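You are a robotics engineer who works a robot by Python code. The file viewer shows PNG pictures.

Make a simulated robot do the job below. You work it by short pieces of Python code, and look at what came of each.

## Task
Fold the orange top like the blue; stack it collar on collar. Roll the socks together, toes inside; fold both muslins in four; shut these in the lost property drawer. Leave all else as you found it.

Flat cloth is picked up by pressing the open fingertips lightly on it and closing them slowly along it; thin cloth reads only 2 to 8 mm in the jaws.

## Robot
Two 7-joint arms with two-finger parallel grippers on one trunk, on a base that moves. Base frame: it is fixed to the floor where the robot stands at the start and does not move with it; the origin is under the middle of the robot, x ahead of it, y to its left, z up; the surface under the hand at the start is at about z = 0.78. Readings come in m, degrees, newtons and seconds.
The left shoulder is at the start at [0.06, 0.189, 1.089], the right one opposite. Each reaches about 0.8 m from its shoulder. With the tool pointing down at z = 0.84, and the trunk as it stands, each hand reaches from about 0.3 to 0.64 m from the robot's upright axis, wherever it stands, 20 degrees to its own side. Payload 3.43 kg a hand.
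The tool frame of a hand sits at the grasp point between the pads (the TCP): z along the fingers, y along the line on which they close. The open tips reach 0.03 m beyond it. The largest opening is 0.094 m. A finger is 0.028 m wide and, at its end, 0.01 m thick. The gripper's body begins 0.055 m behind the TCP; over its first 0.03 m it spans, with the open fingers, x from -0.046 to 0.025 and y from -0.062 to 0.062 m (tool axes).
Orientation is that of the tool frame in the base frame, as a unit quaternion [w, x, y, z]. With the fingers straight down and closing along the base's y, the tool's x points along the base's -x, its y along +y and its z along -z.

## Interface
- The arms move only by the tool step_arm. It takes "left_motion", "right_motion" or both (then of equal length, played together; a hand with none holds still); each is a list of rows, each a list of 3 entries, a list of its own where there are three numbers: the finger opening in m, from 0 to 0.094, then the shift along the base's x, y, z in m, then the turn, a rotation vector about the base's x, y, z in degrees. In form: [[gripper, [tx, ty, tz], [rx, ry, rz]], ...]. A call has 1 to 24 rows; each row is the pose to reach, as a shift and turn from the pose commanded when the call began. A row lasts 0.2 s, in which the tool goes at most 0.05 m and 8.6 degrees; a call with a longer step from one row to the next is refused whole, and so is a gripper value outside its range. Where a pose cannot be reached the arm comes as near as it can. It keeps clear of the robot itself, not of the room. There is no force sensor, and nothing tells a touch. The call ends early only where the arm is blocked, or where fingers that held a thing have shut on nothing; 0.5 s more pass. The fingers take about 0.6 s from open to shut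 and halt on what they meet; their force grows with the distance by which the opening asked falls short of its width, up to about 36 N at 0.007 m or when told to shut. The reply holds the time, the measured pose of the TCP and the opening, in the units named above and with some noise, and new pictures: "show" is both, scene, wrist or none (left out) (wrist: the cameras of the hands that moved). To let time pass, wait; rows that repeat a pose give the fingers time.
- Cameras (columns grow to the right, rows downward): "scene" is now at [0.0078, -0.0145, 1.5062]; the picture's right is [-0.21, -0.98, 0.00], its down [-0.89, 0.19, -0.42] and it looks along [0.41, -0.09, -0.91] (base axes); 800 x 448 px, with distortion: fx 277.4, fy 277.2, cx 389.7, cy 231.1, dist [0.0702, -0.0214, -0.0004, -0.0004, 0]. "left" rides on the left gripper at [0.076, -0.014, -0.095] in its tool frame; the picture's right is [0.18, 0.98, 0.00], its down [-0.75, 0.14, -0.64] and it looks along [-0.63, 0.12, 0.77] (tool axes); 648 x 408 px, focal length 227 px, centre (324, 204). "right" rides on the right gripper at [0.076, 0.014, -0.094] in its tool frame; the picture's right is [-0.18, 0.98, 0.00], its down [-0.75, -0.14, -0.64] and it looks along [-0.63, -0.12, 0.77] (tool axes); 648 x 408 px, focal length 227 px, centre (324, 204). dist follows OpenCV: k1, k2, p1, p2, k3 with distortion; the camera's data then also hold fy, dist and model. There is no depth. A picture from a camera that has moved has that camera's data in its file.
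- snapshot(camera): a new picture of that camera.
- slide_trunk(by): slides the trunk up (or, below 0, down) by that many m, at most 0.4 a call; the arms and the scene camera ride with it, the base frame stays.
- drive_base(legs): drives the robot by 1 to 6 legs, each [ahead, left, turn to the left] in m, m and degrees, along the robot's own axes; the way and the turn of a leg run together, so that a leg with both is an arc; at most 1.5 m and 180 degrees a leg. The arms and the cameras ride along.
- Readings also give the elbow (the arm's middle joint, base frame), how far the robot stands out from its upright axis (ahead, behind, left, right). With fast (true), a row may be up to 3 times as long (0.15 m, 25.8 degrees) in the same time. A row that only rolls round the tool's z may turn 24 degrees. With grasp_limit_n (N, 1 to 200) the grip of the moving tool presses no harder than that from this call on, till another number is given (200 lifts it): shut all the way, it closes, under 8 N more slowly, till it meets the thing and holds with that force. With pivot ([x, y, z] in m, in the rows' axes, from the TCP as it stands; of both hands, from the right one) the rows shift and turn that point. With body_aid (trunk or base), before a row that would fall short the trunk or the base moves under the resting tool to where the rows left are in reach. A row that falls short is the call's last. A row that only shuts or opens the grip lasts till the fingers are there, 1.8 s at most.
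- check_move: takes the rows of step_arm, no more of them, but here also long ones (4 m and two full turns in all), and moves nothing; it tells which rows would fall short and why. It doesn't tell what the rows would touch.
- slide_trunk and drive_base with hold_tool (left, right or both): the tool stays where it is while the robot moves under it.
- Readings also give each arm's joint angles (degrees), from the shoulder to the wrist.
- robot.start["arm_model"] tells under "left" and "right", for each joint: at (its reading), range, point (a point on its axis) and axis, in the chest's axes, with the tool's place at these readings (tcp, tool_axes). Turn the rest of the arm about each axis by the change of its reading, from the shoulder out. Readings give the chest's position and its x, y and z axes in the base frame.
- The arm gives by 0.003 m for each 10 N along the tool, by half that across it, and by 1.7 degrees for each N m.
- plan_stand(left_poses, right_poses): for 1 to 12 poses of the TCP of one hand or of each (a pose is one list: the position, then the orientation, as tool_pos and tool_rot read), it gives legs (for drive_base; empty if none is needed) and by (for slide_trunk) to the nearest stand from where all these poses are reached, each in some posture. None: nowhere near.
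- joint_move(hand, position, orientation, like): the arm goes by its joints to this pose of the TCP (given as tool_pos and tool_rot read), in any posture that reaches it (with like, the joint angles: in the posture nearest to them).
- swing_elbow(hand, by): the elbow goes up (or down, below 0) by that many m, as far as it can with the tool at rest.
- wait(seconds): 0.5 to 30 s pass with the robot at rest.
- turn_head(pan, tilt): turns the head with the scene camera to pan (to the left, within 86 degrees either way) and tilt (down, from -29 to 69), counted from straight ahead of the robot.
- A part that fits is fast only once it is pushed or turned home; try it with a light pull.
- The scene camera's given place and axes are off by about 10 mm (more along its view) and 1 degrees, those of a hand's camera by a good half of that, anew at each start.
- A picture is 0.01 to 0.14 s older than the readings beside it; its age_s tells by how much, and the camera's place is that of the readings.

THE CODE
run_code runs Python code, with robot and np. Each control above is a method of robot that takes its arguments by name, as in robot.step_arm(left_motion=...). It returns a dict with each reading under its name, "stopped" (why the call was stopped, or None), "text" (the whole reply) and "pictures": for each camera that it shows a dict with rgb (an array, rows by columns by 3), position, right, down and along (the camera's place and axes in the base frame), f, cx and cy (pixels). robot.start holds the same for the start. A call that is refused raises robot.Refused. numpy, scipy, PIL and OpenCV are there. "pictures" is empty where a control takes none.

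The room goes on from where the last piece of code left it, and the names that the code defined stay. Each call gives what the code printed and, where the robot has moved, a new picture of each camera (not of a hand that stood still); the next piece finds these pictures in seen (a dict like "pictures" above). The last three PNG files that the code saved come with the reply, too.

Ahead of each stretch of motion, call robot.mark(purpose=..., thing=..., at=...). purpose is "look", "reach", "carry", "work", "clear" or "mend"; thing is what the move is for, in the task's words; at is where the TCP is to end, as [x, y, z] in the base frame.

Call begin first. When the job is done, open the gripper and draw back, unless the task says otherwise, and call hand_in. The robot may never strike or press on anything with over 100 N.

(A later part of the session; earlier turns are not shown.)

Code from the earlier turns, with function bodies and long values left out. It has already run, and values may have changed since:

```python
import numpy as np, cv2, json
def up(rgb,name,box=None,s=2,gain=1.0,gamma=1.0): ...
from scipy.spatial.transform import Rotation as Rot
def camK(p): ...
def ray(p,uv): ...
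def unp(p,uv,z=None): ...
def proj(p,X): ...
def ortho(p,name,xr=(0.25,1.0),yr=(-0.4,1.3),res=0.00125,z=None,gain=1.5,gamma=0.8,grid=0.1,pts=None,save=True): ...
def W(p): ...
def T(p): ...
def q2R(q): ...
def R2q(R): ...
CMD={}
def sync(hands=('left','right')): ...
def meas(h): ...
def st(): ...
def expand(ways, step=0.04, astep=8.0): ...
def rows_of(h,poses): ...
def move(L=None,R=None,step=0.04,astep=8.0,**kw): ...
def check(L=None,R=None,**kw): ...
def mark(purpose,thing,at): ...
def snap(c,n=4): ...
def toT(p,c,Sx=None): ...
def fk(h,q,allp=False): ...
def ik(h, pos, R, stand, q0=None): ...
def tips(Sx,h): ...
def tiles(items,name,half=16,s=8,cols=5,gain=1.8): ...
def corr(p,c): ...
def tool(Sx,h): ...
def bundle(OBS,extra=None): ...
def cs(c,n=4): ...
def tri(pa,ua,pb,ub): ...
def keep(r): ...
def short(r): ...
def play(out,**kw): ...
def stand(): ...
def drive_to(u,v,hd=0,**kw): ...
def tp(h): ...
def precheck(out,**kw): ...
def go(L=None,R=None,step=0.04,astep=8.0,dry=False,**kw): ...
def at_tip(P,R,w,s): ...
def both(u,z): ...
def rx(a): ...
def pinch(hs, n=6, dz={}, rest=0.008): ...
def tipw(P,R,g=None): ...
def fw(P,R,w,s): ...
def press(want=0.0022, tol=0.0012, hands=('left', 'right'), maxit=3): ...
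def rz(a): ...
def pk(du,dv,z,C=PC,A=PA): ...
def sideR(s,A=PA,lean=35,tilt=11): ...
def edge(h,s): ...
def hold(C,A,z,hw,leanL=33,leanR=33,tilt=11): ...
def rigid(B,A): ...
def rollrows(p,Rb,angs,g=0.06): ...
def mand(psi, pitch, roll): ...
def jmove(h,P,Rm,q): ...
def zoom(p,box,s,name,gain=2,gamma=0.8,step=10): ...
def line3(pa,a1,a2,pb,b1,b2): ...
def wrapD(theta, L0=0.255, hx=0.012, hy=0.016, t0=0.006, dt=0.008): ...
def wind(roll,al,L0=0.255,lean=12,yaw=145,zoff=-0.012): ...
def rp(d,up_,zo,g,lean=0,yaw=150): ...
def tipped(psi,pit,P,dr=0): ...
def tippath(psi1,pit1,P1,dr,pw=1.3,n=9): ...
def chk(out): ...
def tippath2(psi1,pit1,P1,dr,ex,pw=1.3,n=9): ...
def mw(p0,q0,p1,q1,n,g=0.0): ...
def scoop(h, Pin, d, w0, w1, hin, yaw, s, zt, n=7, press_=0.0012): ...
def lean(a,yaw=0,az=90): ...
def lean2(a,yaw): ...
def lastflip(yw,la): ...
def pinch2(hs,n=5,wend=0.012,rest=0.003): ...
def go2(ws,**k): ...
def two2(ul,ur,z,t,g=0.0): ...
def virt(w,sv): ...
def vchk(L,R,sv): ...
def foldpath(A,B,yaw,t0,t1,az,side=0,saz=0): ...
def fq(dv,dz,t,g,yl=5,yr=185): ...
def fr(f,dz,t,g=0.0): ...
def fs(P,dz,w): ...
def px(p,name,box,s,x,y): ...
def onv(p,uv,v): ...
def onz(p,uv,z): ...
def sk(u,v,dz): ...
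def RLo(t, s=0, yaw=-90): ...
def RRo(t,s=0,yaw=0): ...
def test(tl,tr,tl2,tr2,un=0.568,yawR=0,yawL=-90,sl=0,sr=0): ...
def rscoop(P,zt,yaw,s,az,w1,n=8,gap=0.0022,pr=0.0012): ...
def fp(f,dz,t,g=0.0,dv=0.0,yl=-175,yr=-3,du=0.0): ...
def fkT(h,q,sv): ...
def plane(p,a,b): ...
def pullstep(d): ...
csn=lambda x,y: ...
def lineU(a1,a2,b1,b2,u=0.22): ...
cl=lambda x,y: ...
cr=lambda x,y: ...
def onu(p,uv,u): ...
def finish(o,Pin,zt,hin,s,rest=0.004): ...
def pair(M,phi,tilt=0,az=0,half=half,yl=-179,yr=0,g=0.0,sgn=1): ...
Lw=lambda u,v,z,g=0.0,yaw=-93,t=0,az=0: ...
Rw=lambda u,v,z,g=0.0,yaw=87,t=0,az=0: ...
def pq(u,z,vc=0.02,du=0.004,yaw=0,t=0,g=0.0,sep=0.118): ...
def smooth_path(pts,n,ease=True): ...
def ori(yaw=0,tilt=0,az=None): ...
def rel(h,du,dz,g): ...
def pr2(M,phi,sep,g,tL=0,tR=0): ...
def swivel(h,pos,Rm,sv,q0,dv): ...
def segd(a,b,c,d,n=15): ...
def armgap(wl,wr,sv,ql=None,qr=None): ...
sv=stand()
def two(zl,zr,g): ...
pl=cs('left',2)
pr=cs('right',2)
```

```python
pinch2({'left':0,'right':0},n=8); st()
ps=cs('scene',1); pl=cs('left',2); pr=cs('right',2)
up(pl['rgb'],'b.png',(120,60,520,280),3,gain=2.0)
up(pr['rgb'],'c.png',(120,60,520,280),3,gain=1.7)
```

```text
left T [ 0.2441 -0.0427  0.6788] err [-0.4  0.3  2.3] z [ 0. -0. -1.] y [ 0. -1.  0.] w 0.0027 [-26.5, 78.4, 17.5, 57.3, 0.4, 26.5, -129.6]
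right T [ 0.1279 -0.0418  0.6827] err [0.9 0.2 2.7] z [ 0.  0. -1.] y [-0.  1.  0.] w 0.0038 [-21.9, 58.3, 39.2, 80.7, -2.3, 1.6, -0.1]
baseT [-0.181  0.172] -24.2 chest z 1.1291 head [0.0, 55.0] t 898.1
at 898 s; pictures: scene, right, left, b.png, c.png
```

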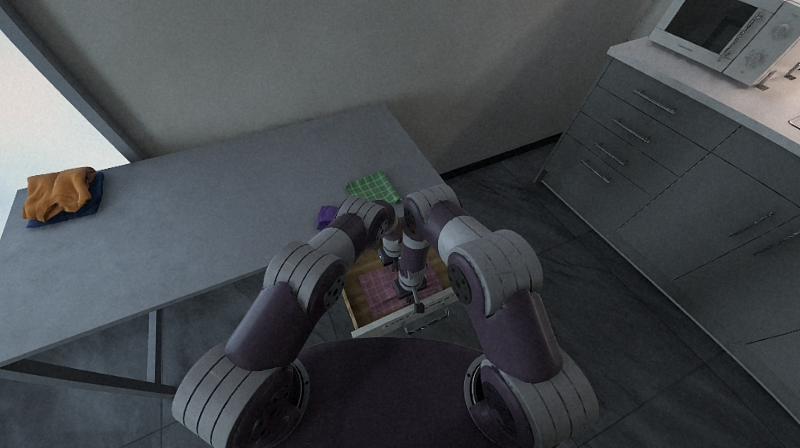

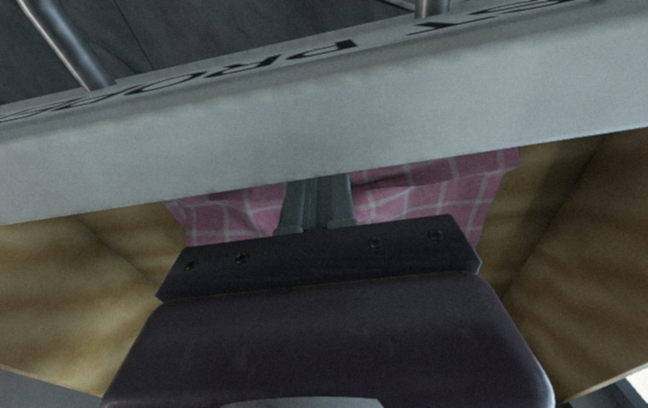

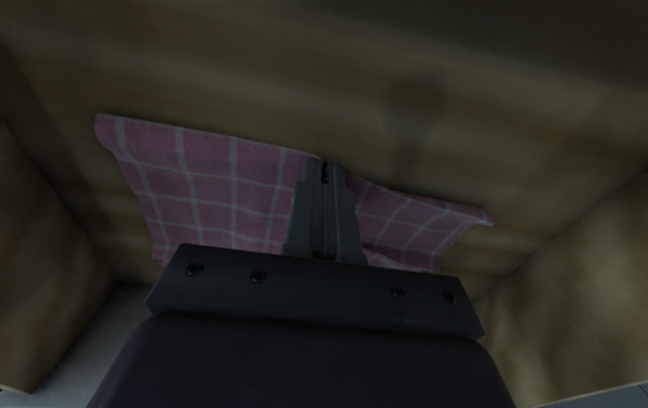

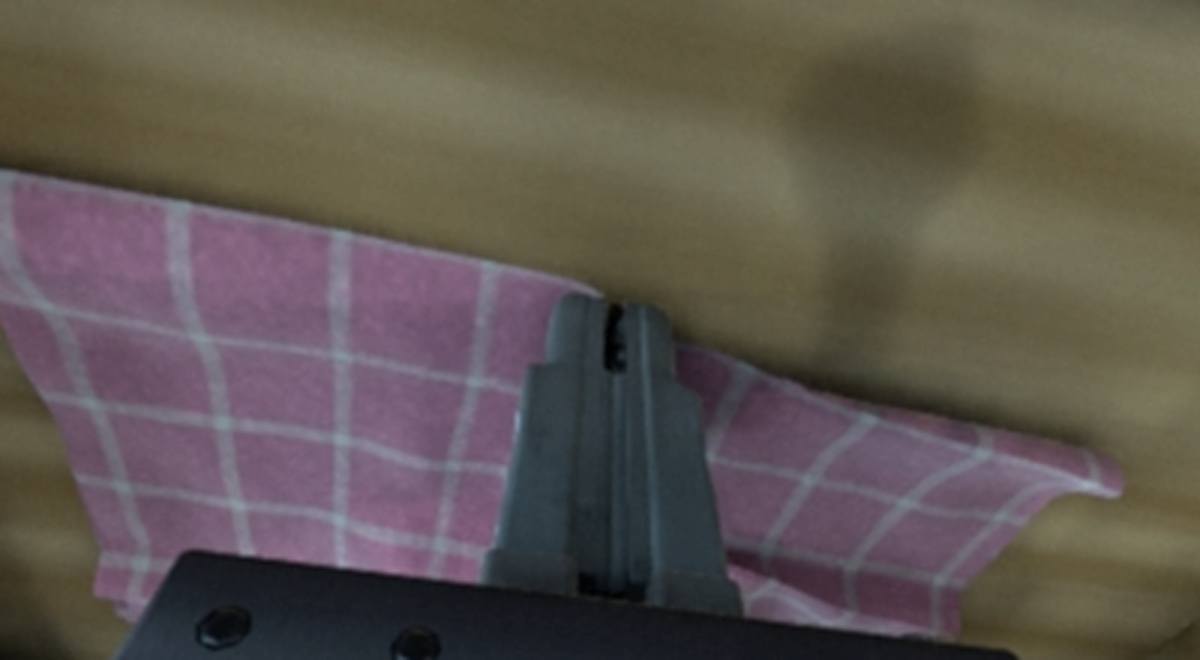

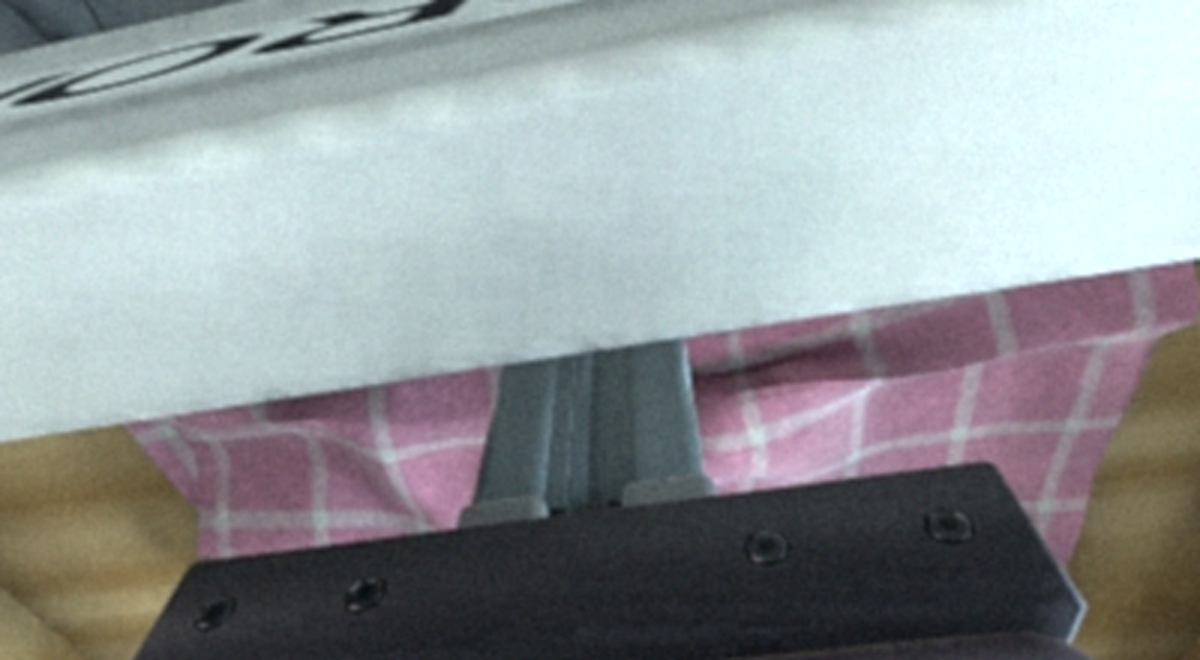

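```python
mark('work','pink muslin',[0.186,-0.042,0.75])
go2([two(0.665,0.666,0.0),two(0.72,0.721,0.0)],step=[0.01,0.02]); st()
ps=cs('scene',1); pl=cs('left',2); pr=cs('right',2)
up(pl['rgb'],'b.png',(170,40,480,260),4,gain=2.0)
up(pr['rgb'],'c.png',(170,40,480,260),4,gain=1.9)
up(ps['rgb'],'a.png',(330,220,480,340),7,gain=1.9,gamma=0.9)
```

```text
left T [ 0.2442 -0.0429  0.7507] err [-0.3  0.1  0.7] z [ 0. -0. -1.] y [ 0. -1.  0.] w 0.0027 [-26.6, 64.4, 19.8, 67.7, 0.2, 27.8, -129.3]
right T [ 0.1267 -0.0418  0.7517] err [-0.3  0.2  0.7] z [-0. -0. -1.] y [-0.  1. -0.] w 0.0038 [-21.9, 44.4, 39.8, 90.9, -2.5, 4.8, 0.1]
baseT [-0.181  0.172] -24.2 chest z 1.129 head [0.0, 55.0] t 899.6
at 900 s; pictures: scene, right, left, b.png, c.png, a.png
```

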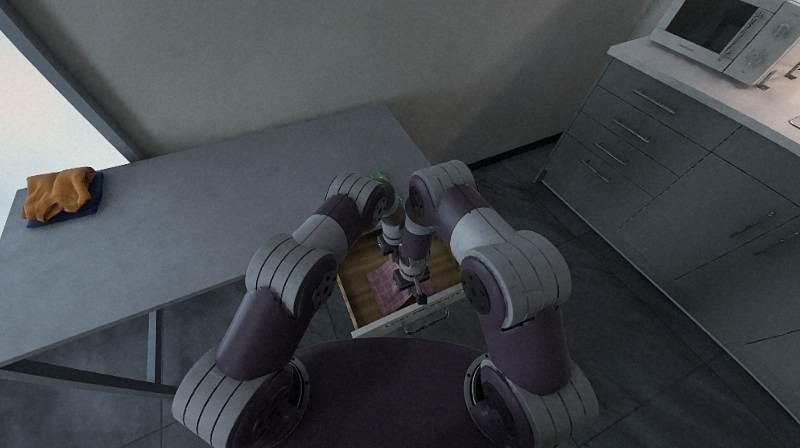

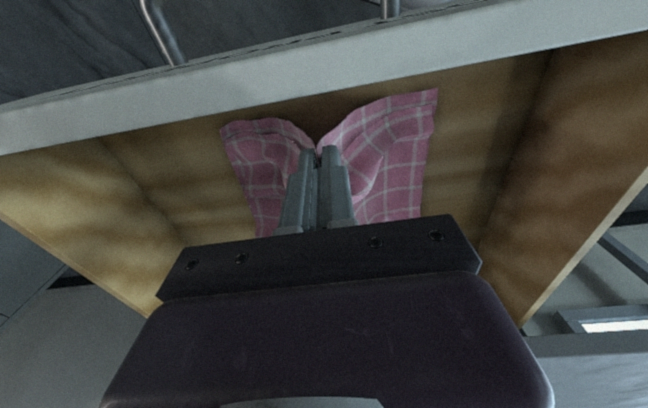

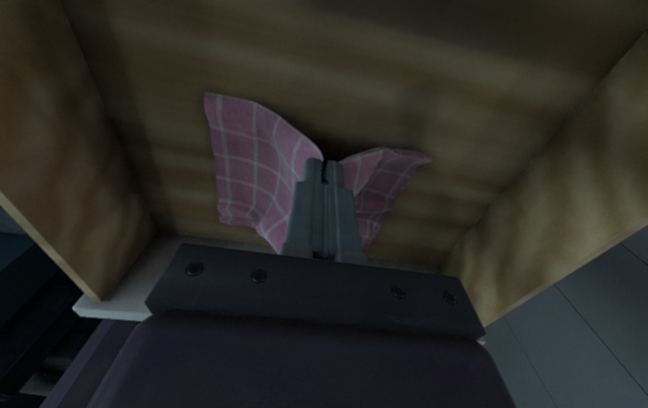

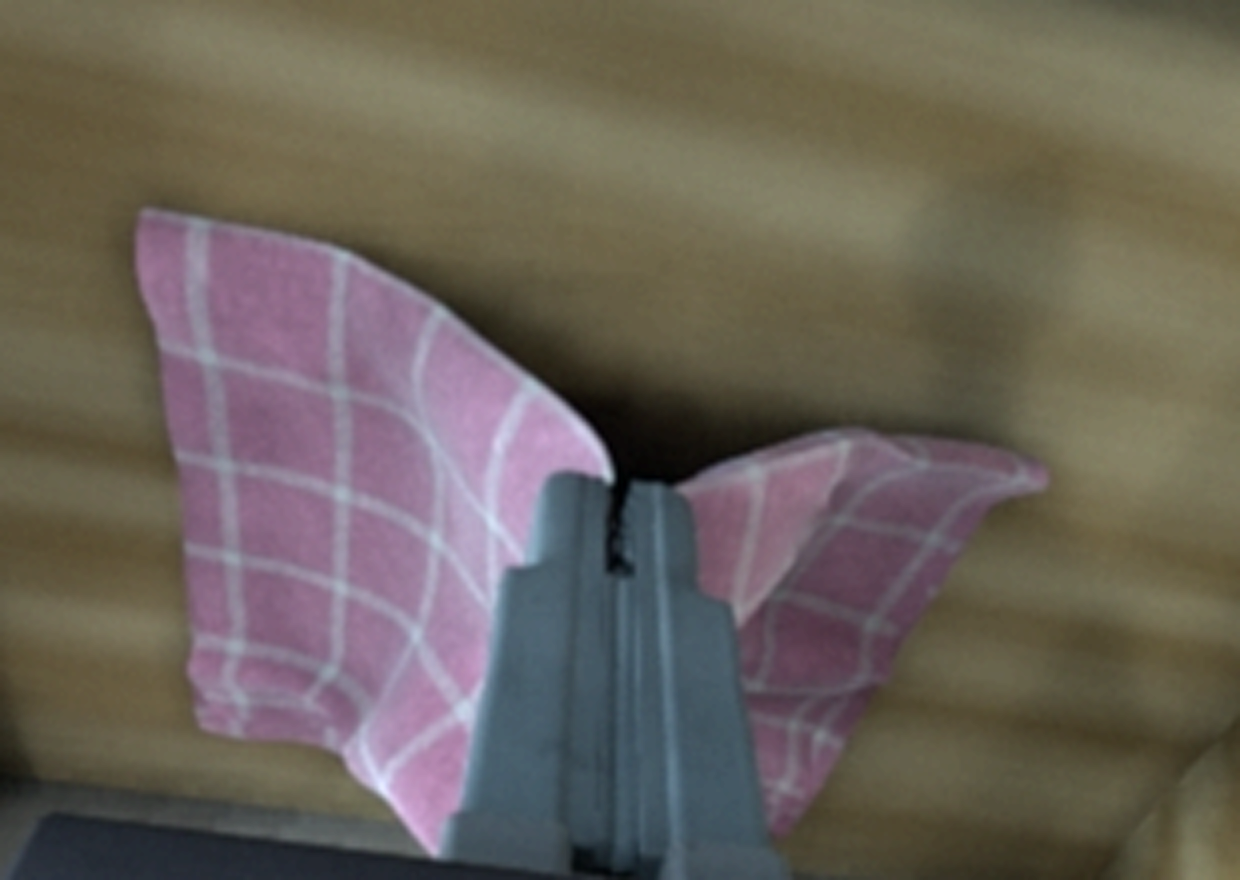

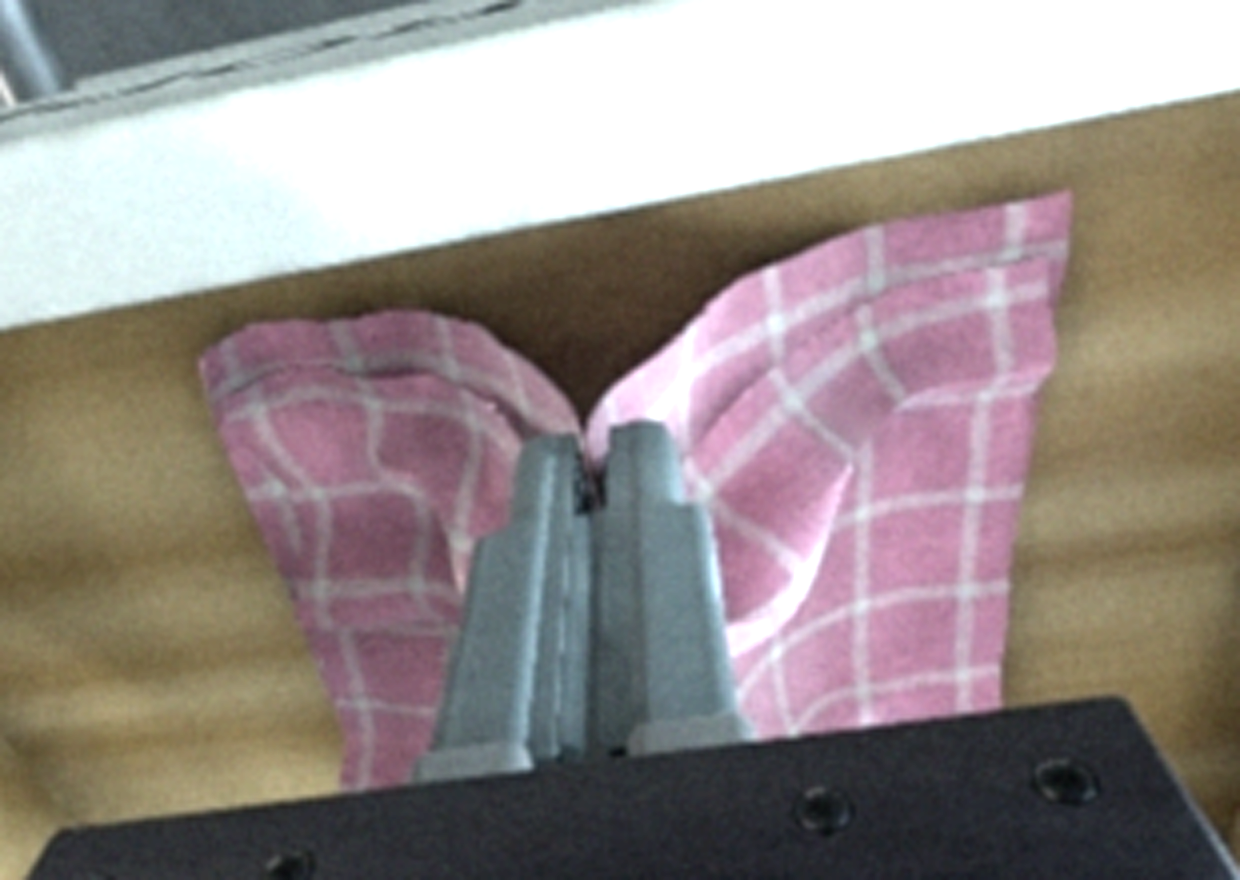

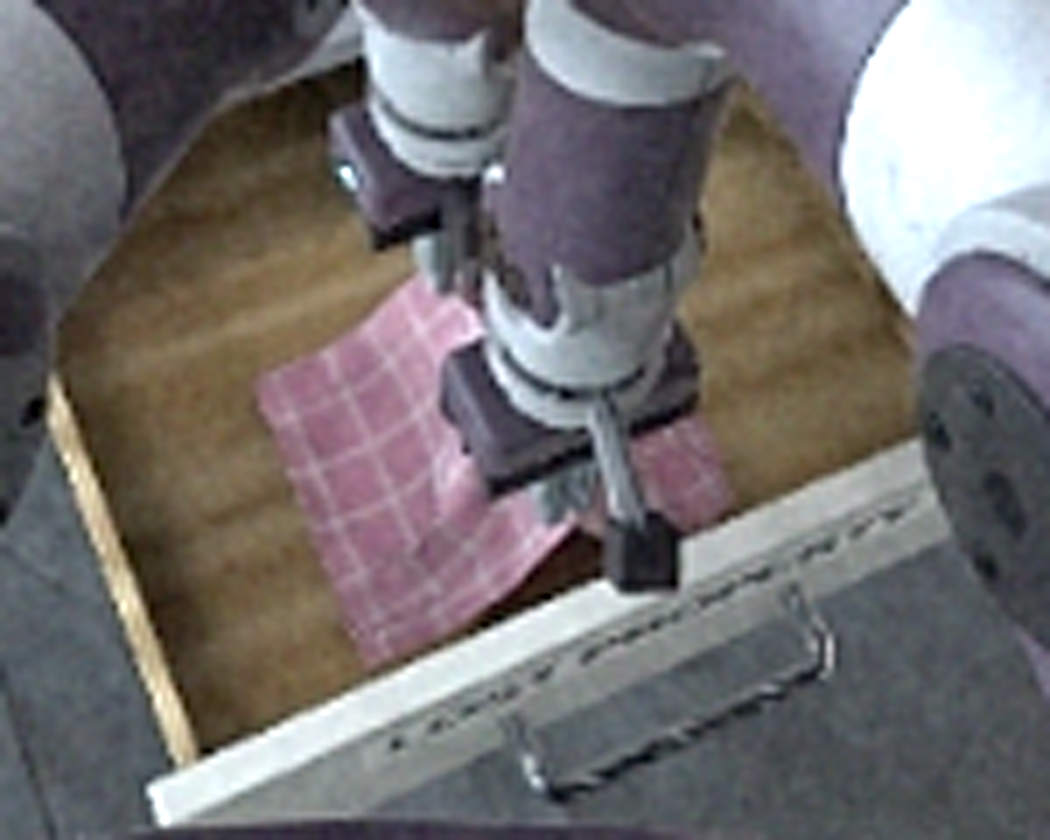

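```python
def tw(v,z,g=0.0,du=0.0): return (tipw([0.2445+du,v-0.0005,z-0.0005],ori(-180),g),tipw([0.127+du,v+0.0005,z+0.0005],ori(0),g))
PA=smooth_path([(-0.0425,0.72),(-0.035,0.78),(0.0,0.84),(0.07,0.878),(0.15,0.885),(0.188,0.872),(0.19,0.835)],18)
PB=smooth_path([(0.19,0.835),(0.15,0.815),(0.11,0.797),(0.08,0.772),(0.052,0.742),(0.025,0.712),(0.0,0.688),(-0.018,0.672)],16)
wa=[tw(v,z) for v,z in PA]; wb=[tw(v,z) for v,z in PB]
print(go2(wa+wb,dry=True))
sv=stand()
for w in (wa[-4],wa[-1],wb[5],wb[-1]): print(armgap(w[0],w[1],sv))
```

```text
ok
True
(np.float64(0.111), array([  -0.,   17.,   35.,  108.,   -0.,   20., -155.]), array([-57.,  37.,  12., 104.,   0.,  27.,  33.]), np.float64(0.0), np.float64(0.0))
(np.float64(0.115), array([   0.,   28.,   29.,  111.,   -0.,   12., -156.]), array([-58.,  39.,  19.,  98.,   0.,  23.,  33.]), np.float64(0.0), np.float64(0.0))
(np.float64(0.115), array([ -12.,   40.,   26.,  100.,    0.,   14., -144.]), array([-47.,  39.,  28., 100.,   0.,  13.,  22.]), np.float64(0.0), np.float64(0.0))
(np.float64(0.092), array([ -25.,   71.,   21.,   66.,    0.,   23., -131.]), array([-26.,  54.,  40.,  84.,   1.,   2.,   0.]), np.float64(0.0), np.float64(0.0))
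at 900 s; pictures: scene
```

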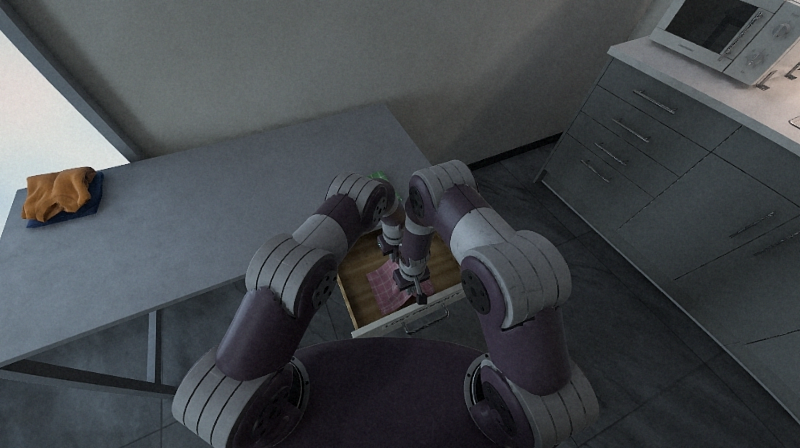

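```python
mark('work','pink muslin',[0.186,0.19,0.865])
go2(wa,step=0.048); st()
ps=cs('scene',1); pl=cs('left',1); pr=cs('right',1)
up(pl['rgb'],'b.png',(200,40,450,240),4,gain=2.0)
up(pr['rgb'],'c.png',(200,40,450,240),4,gain=1.9)
up(ps['rgb'],'a.png',(260,200,420,330),7,gain=1.9,gamma=0.9)
```

```text
left T [0.244  0.1906 0.865 ] err [-0.5  1.1  0.5] z [ 0. -0. -1.] y [ 0. -1.  0.] w 0.0027 [0.8, 26.2, 33.3, 107.7, 0.5, 12.7, -157.1]
right T [0.1273 0.191  0.866 ] err [0.3 0.5 0.5] z [-0. -0. -1.] y [-0.  1. -0.] w 0.0038 [-57.5, 35.0, 29.4, 90.2, 0.3, 25.5, 32.9]
baseT [-0.181  0.172] -24.2 chest z 1.1332 head [0.0, 55.0] t 903.9
at 904 s; pictures: scene, right, left, b.png, c.png, a.png
```

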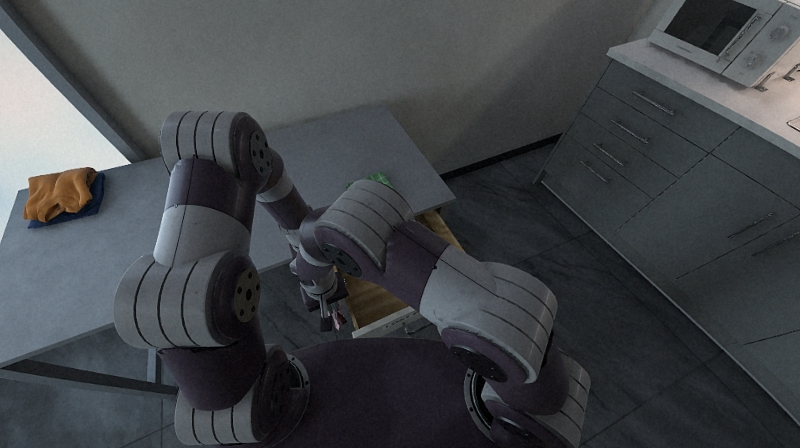

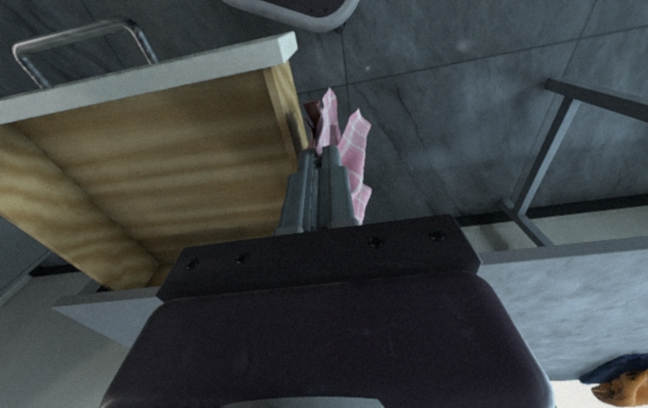

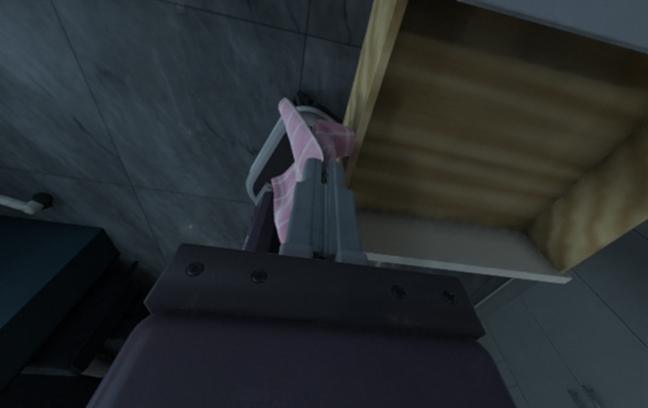

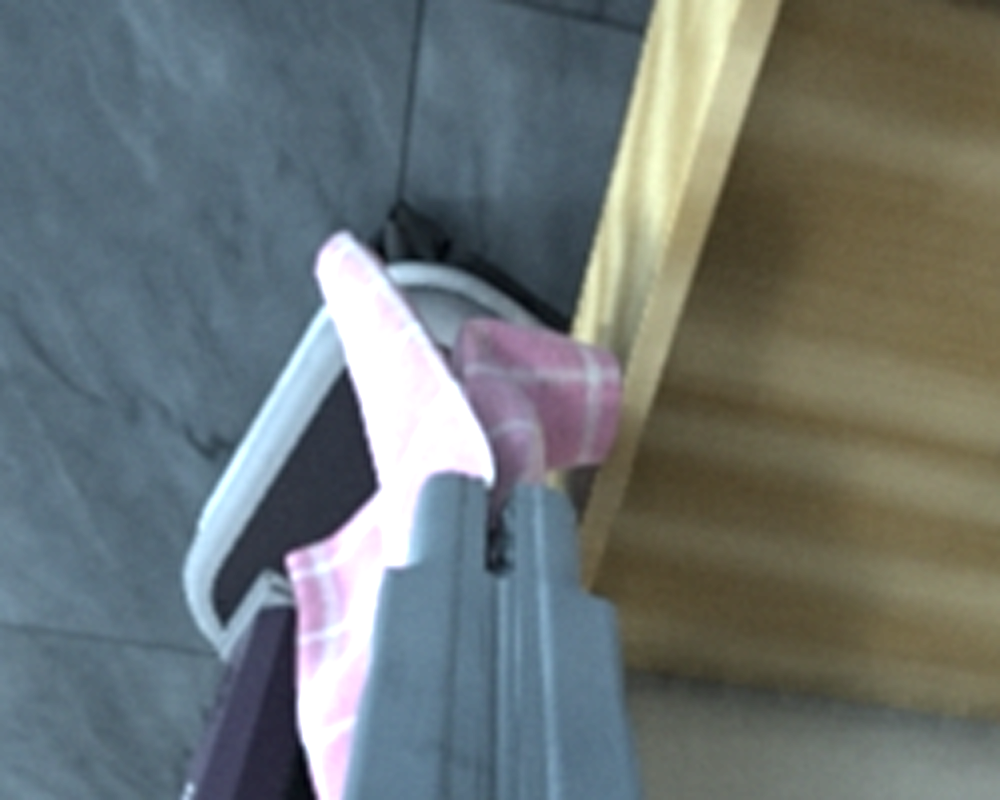

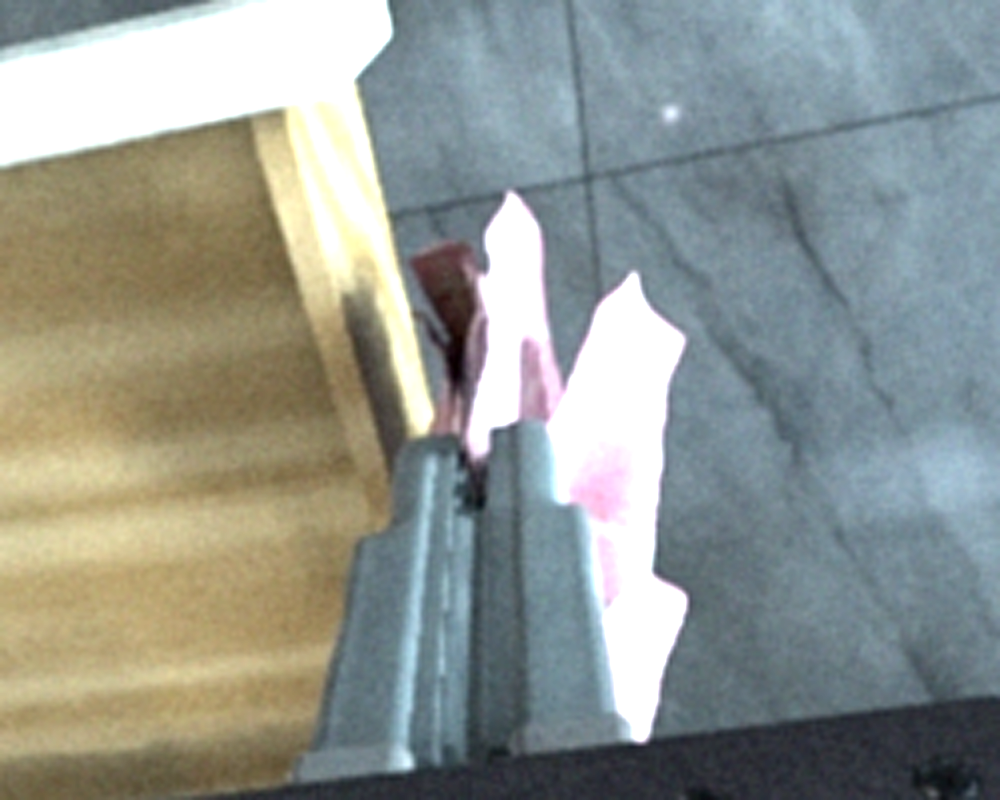

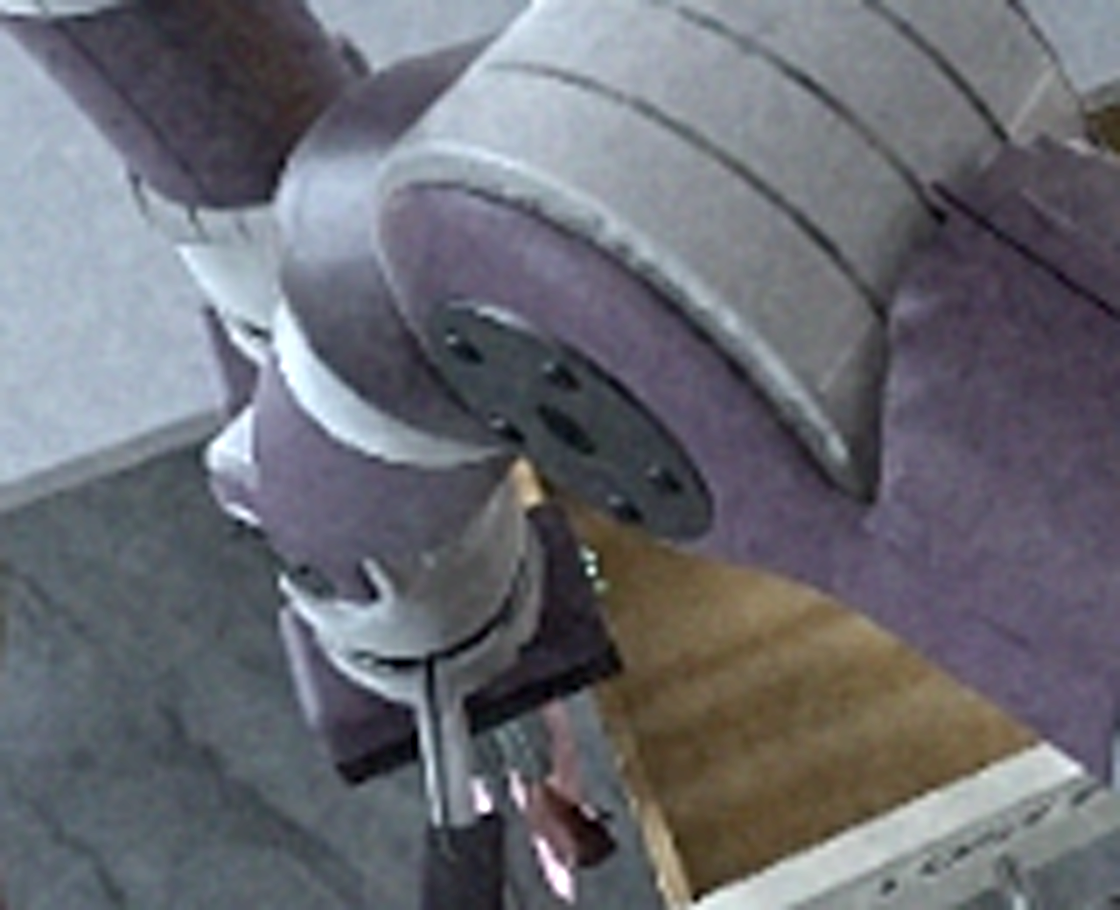

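```python
go2([tw(0.225,0.835),tw(0.215,0.825)],step=0.012); st()
pl=cs('left',1); pr=cs('right',1)
up(pl['rgb'],'b.png',(200,40,450,240),4,gain=1.3)
up(pr['rgb'],'c.png',(200,40,450,240),4,gain=1.2)
```

```text
CHECK(5 rows): right hand would fall short: row 2, 3, 4, 5 (row 2: the arm would meet the robot's body; short by 0.006 m and 0.0 degrees; the last pose is in reach with the trunk moved by 0.05 m; with body_aid the robot looks for a place from which the rows are in reach)
Traceback (most recent call last):
  File "code336", line 2, in <module>
    go2([tw(0.225,0.835),tw(0.215,0.825)],step=0.012); st()
    ~~~^^^^^^^^^^^^^^^^^^^^^^^^^^^^^^^^^^^^^^^^^^^^^^
  File "code142", line 6, in go2
    def go2(ws,**k): return go(L=[w[0] for w in ws],R=[w[1] for w in ws],**k)
                            ~~^^^^^^^^^^^^^^^^^^^^^^^^^^^^^^^^^^^^^^^^^^^^^^^
  File "code23", line 16, in go
    if not ok: raise RuntimeError('not run')
               ^^^^^^^^^^^^^^^^^^^^^^^^^^^^^
RuntimeError: not run
at 905 s; pictures: scene
```

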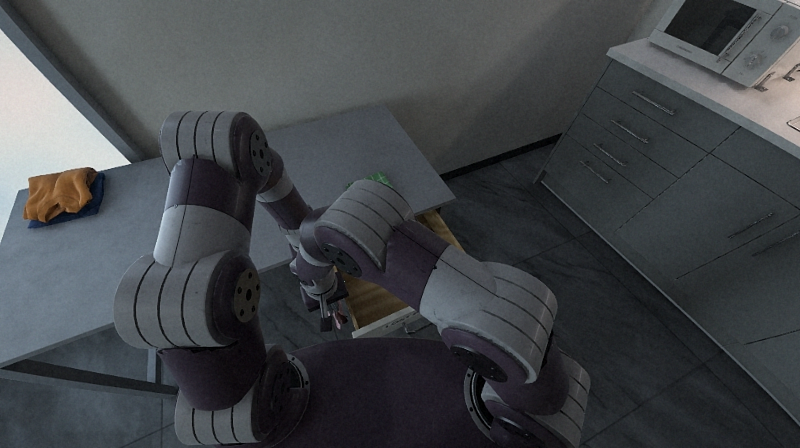

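```python
def tw2(v,z,phi,g=0.0):
    d=Rot.from_euler('z',phi,degrees=True).apply([0.1175,0,0]); P=np.array([0.127,v,z])
    return (tipw(P+d+[0,0,-0.0005],ori(-180+phi),g),tipw(P+[0,0,0.0005],ori(phi),g))
go2([tw2(0.192,0.838,19),tw2(0.191,0.83,14)],step=0.012); st()
pl=cs('left',1); pr=cs('right',1)
up(pl['rgb'],'b.png',(200,40,450,240),4,gain=1.3)
up(pr['rgb'],'c.png',(200,40,450,240),4,gain=1.2)
```

```text
left T [0.2413 0.2207 0.8596] err [0.3 1.3 0.1] z [ 0.  0. -1.] y [ 0.25 -0.97  0.  ] w 0.0027 [5.7, 25.6, 34.6, 109.6, -0.3, 10.1, -147.0]
right T [0.1271 0.1911 0.8606] err [0.1 0.1 0.1] z [-0. -0. -1.] y [-0.25  0.97 -0.  ] w 0.0035 [-57.7, 35.6, 29.7, 89.8, -0.5, 25.0, 19.7]
baseT [-0.181  0.172] -24.2 chest z 1.1332 head [0.0, 55.0] t 906.8
at 907 s; pictures: scene, right, left, b.png, c.png
```

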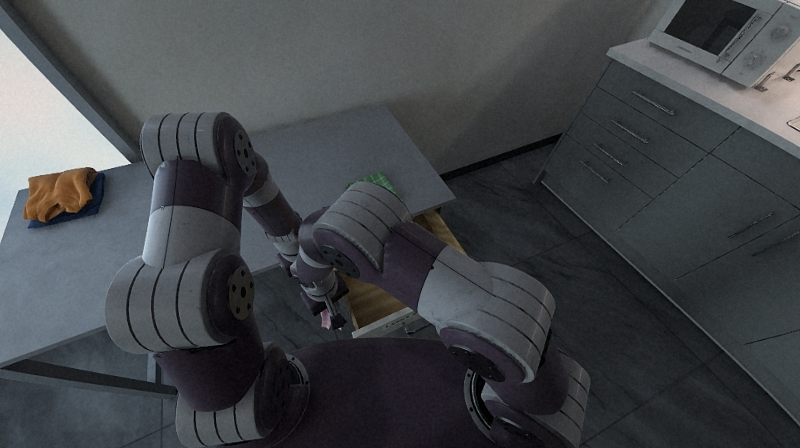

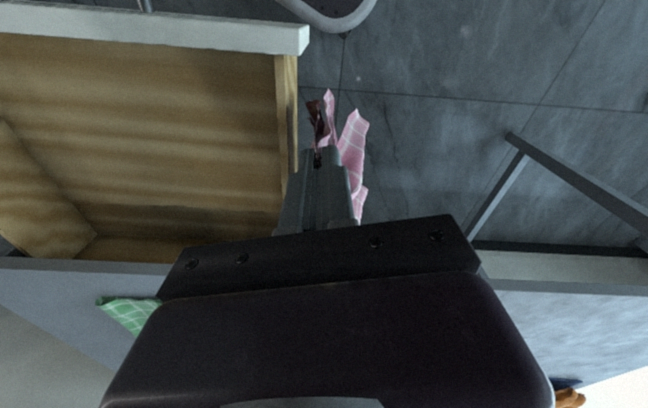

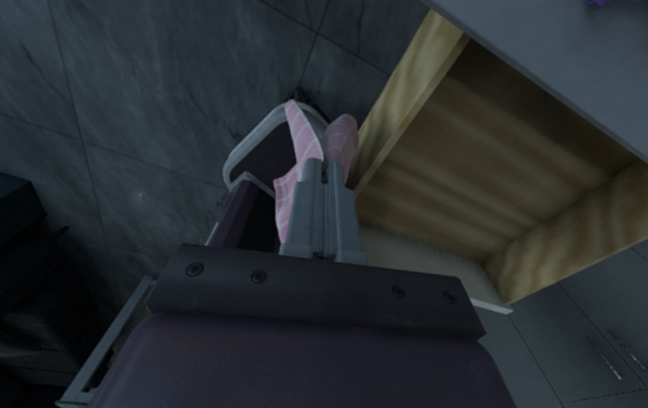

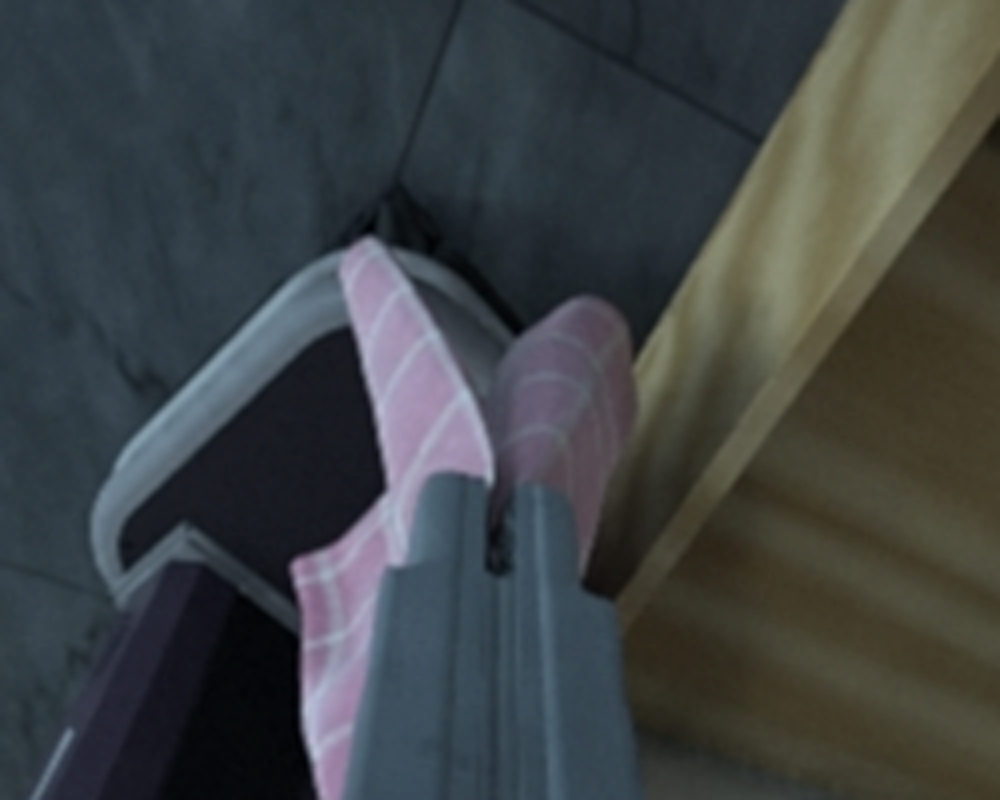

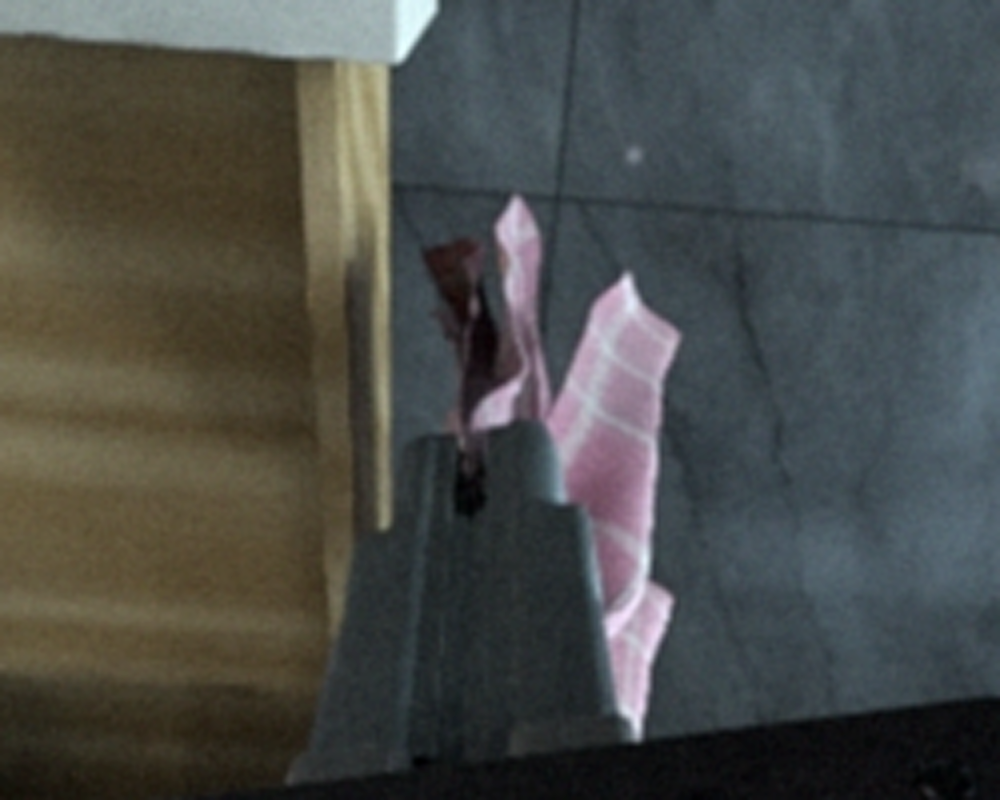

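```python
mark('work','pink muslin',[0.186,-0.018,0.70])
PB=smooth_path([(0.191,0.83),(0.15,0.812),(0.11,0.795),(0.08,0.772),(0.052,0.742),(0.025,0.712),(0.0,0.688),(-0.018,0.672)],17)
wb=[tw2(v,z,14*max(0,1-(i+1)/4)) for i,(v,z) in enumerate(PB)]
go2(wb,step=0.048); st()
ps=cs('scene',1); pl=cs('left',2); pr=cs('right',2)
up(pl['rgb'],'b.png',(60,40,420,280),3,gain=2.2)
up(pr['rgb'],'c.png',(240,40,600,280),3,gain=1.9)
up(ps['rgb'],'a.png',(320,220,470,340),7,gain=1.9,gamma=0.9)
```

```text
left T [ 0.2443 -0.0178  0.7018] err [-0.2  0.2  0.3] z [-0.  0. -1.] y [ 0. -1. -0.] w 0.0027 [-24.7, 70.5, 22.7, 63.7, -0.3, 23.2, -130.7]
right T [ 0.1272 -0.0177  0.7021] err [ 0.2  0.3 -0.4] z [ 0. -0. -1.] y [ 0.  1. -0.] w 0.0035 [-26.1, 55.0, 39.7, 83.2, -4.3, 2.1, 6.3]
baseT [-0.181  0.172] -24.2 chest z 1.1332 head [0.0, 55.0] t 911.6
at 912 s; pictures: scene, right, left, b.png, c.png, a.png
```

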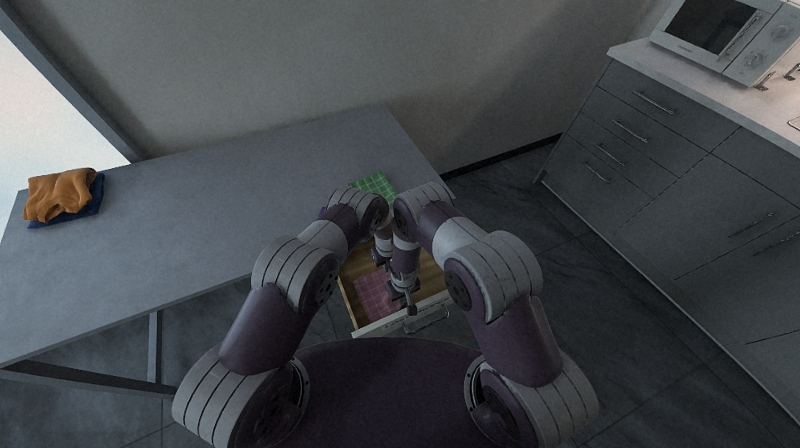

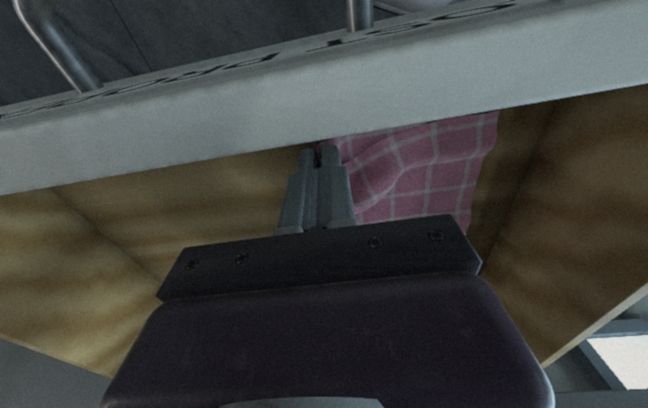

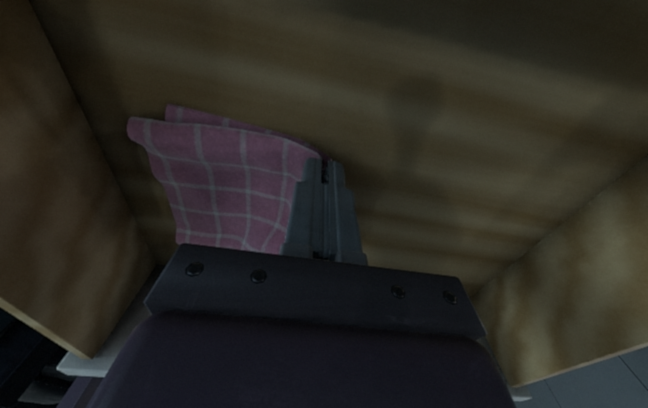

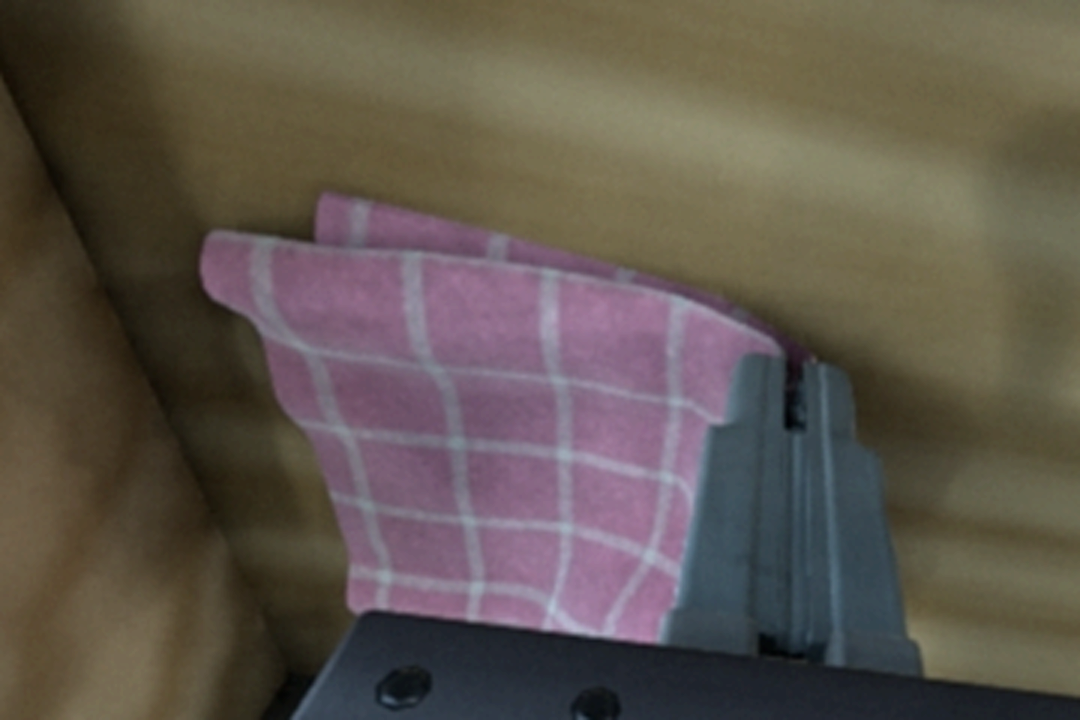

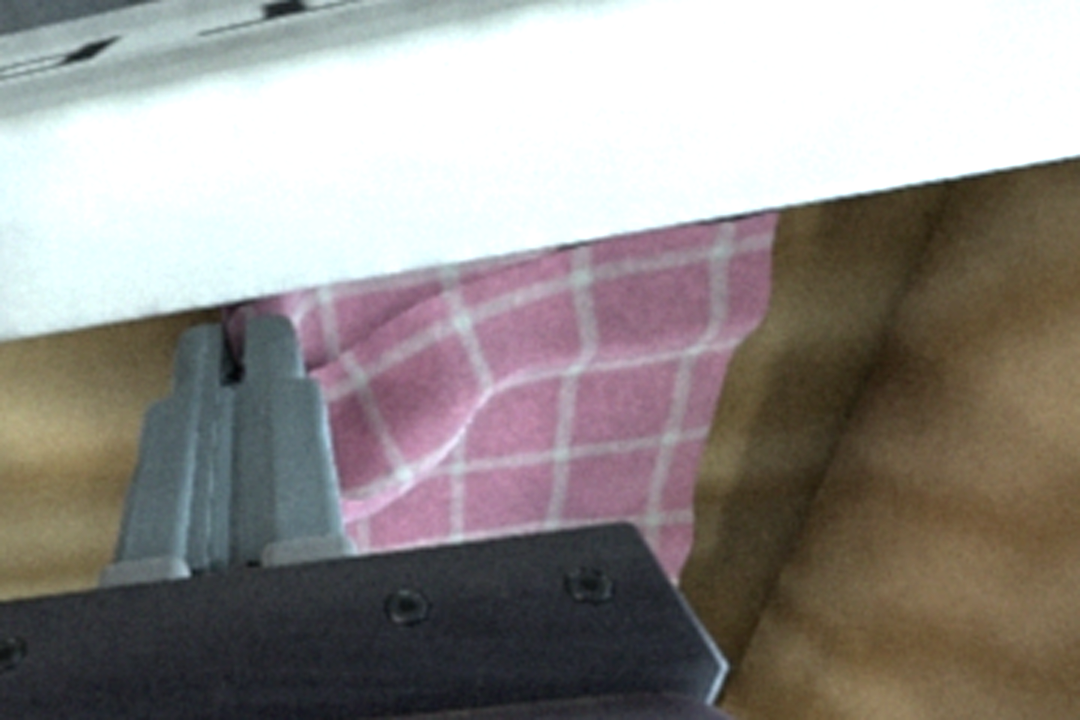

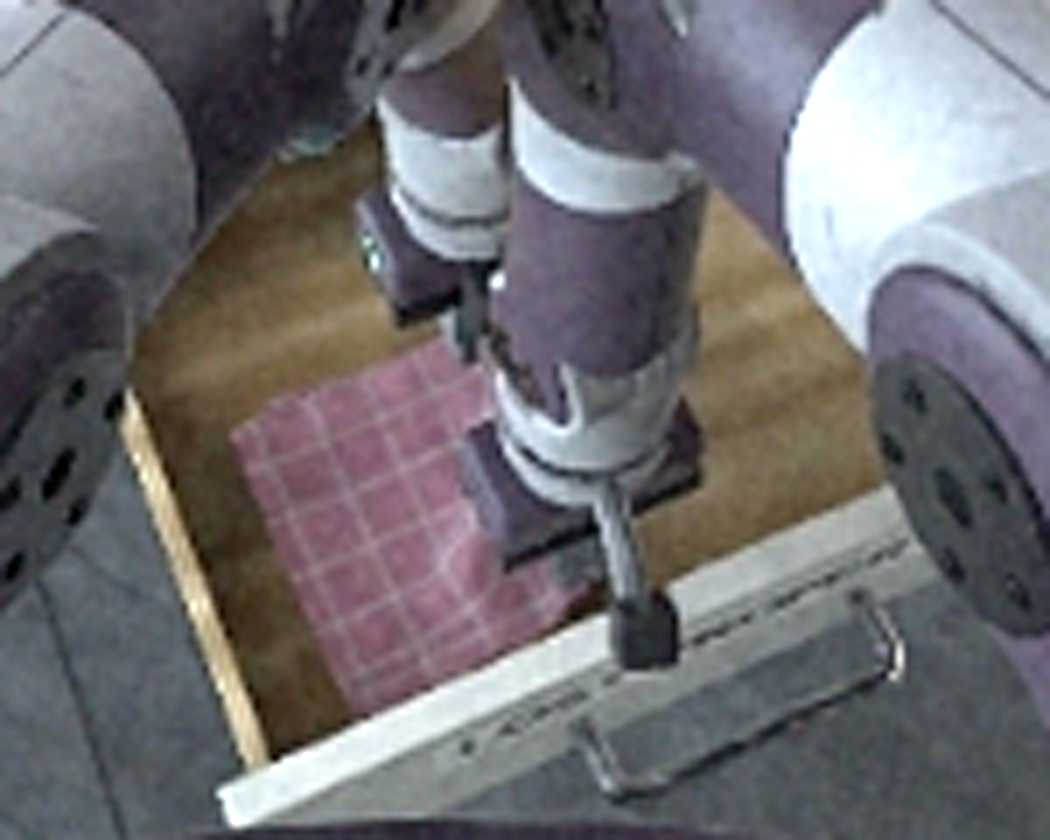

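```python
mark('clear','pink muslin',[0.186,-0.08,0.78])
go2([tw(-0.026,0.657),tw(-0.032,0.657,0.014),tw(-0.046,0.657,0.042),tw(-0.064,0.662,0.042),tw(-0.072,0.685,0.042),tw(-0.07,0.745,0.042)],step=[0.008,0.006,0.005,0.007,0.013,0.03]); st()
ps=cs('scene',2); pl=cs('left',3); pr=cs('right',3)
ortho(pr,'a.png',xr=(0.06,0.32),yr=(-0.12,0.16),res=0.0003,z=0.655,gain=2.0,grid=0.05)
ortho(pl,'b.png',xr=(0.06,0.32),yr=(-0.12,0.16),res=0.0003,z=0.655,gain=2.0,grid=0.05)
ortho(ps,'c.png',xr=(0.06,0.32),yr=(-0.12,0.16),res=0.0003,z=0.655,gain=2.0,grid=0.05)
```

```text
left T [ 0.2447 -0.0698  0.7745] err [ 0.2  0.7 -0. ] z [-0.  0. -1.] y [ 0. -1. -0.] w 0.0421 [-28.6, 64.8, 18.2, 63.1, 0.0, 33.9, -127.1]
right T [ 0.1257 -0.0694  0.7755] err [-1.3  0.1  0. ] z [-0. -0. -1.] y [-0.  1. -0.] w 0.0418 [-17.2, 43.1, 35.3, 96.0, -1.1, 5.7, -5.9]
baseT [-0.181  0.172] -24.2 chest z 1.1332 head [0.0, 55.0] t 915.2
at 915 s; pictures: scene, right, left, a.png, b.png, c.png
```

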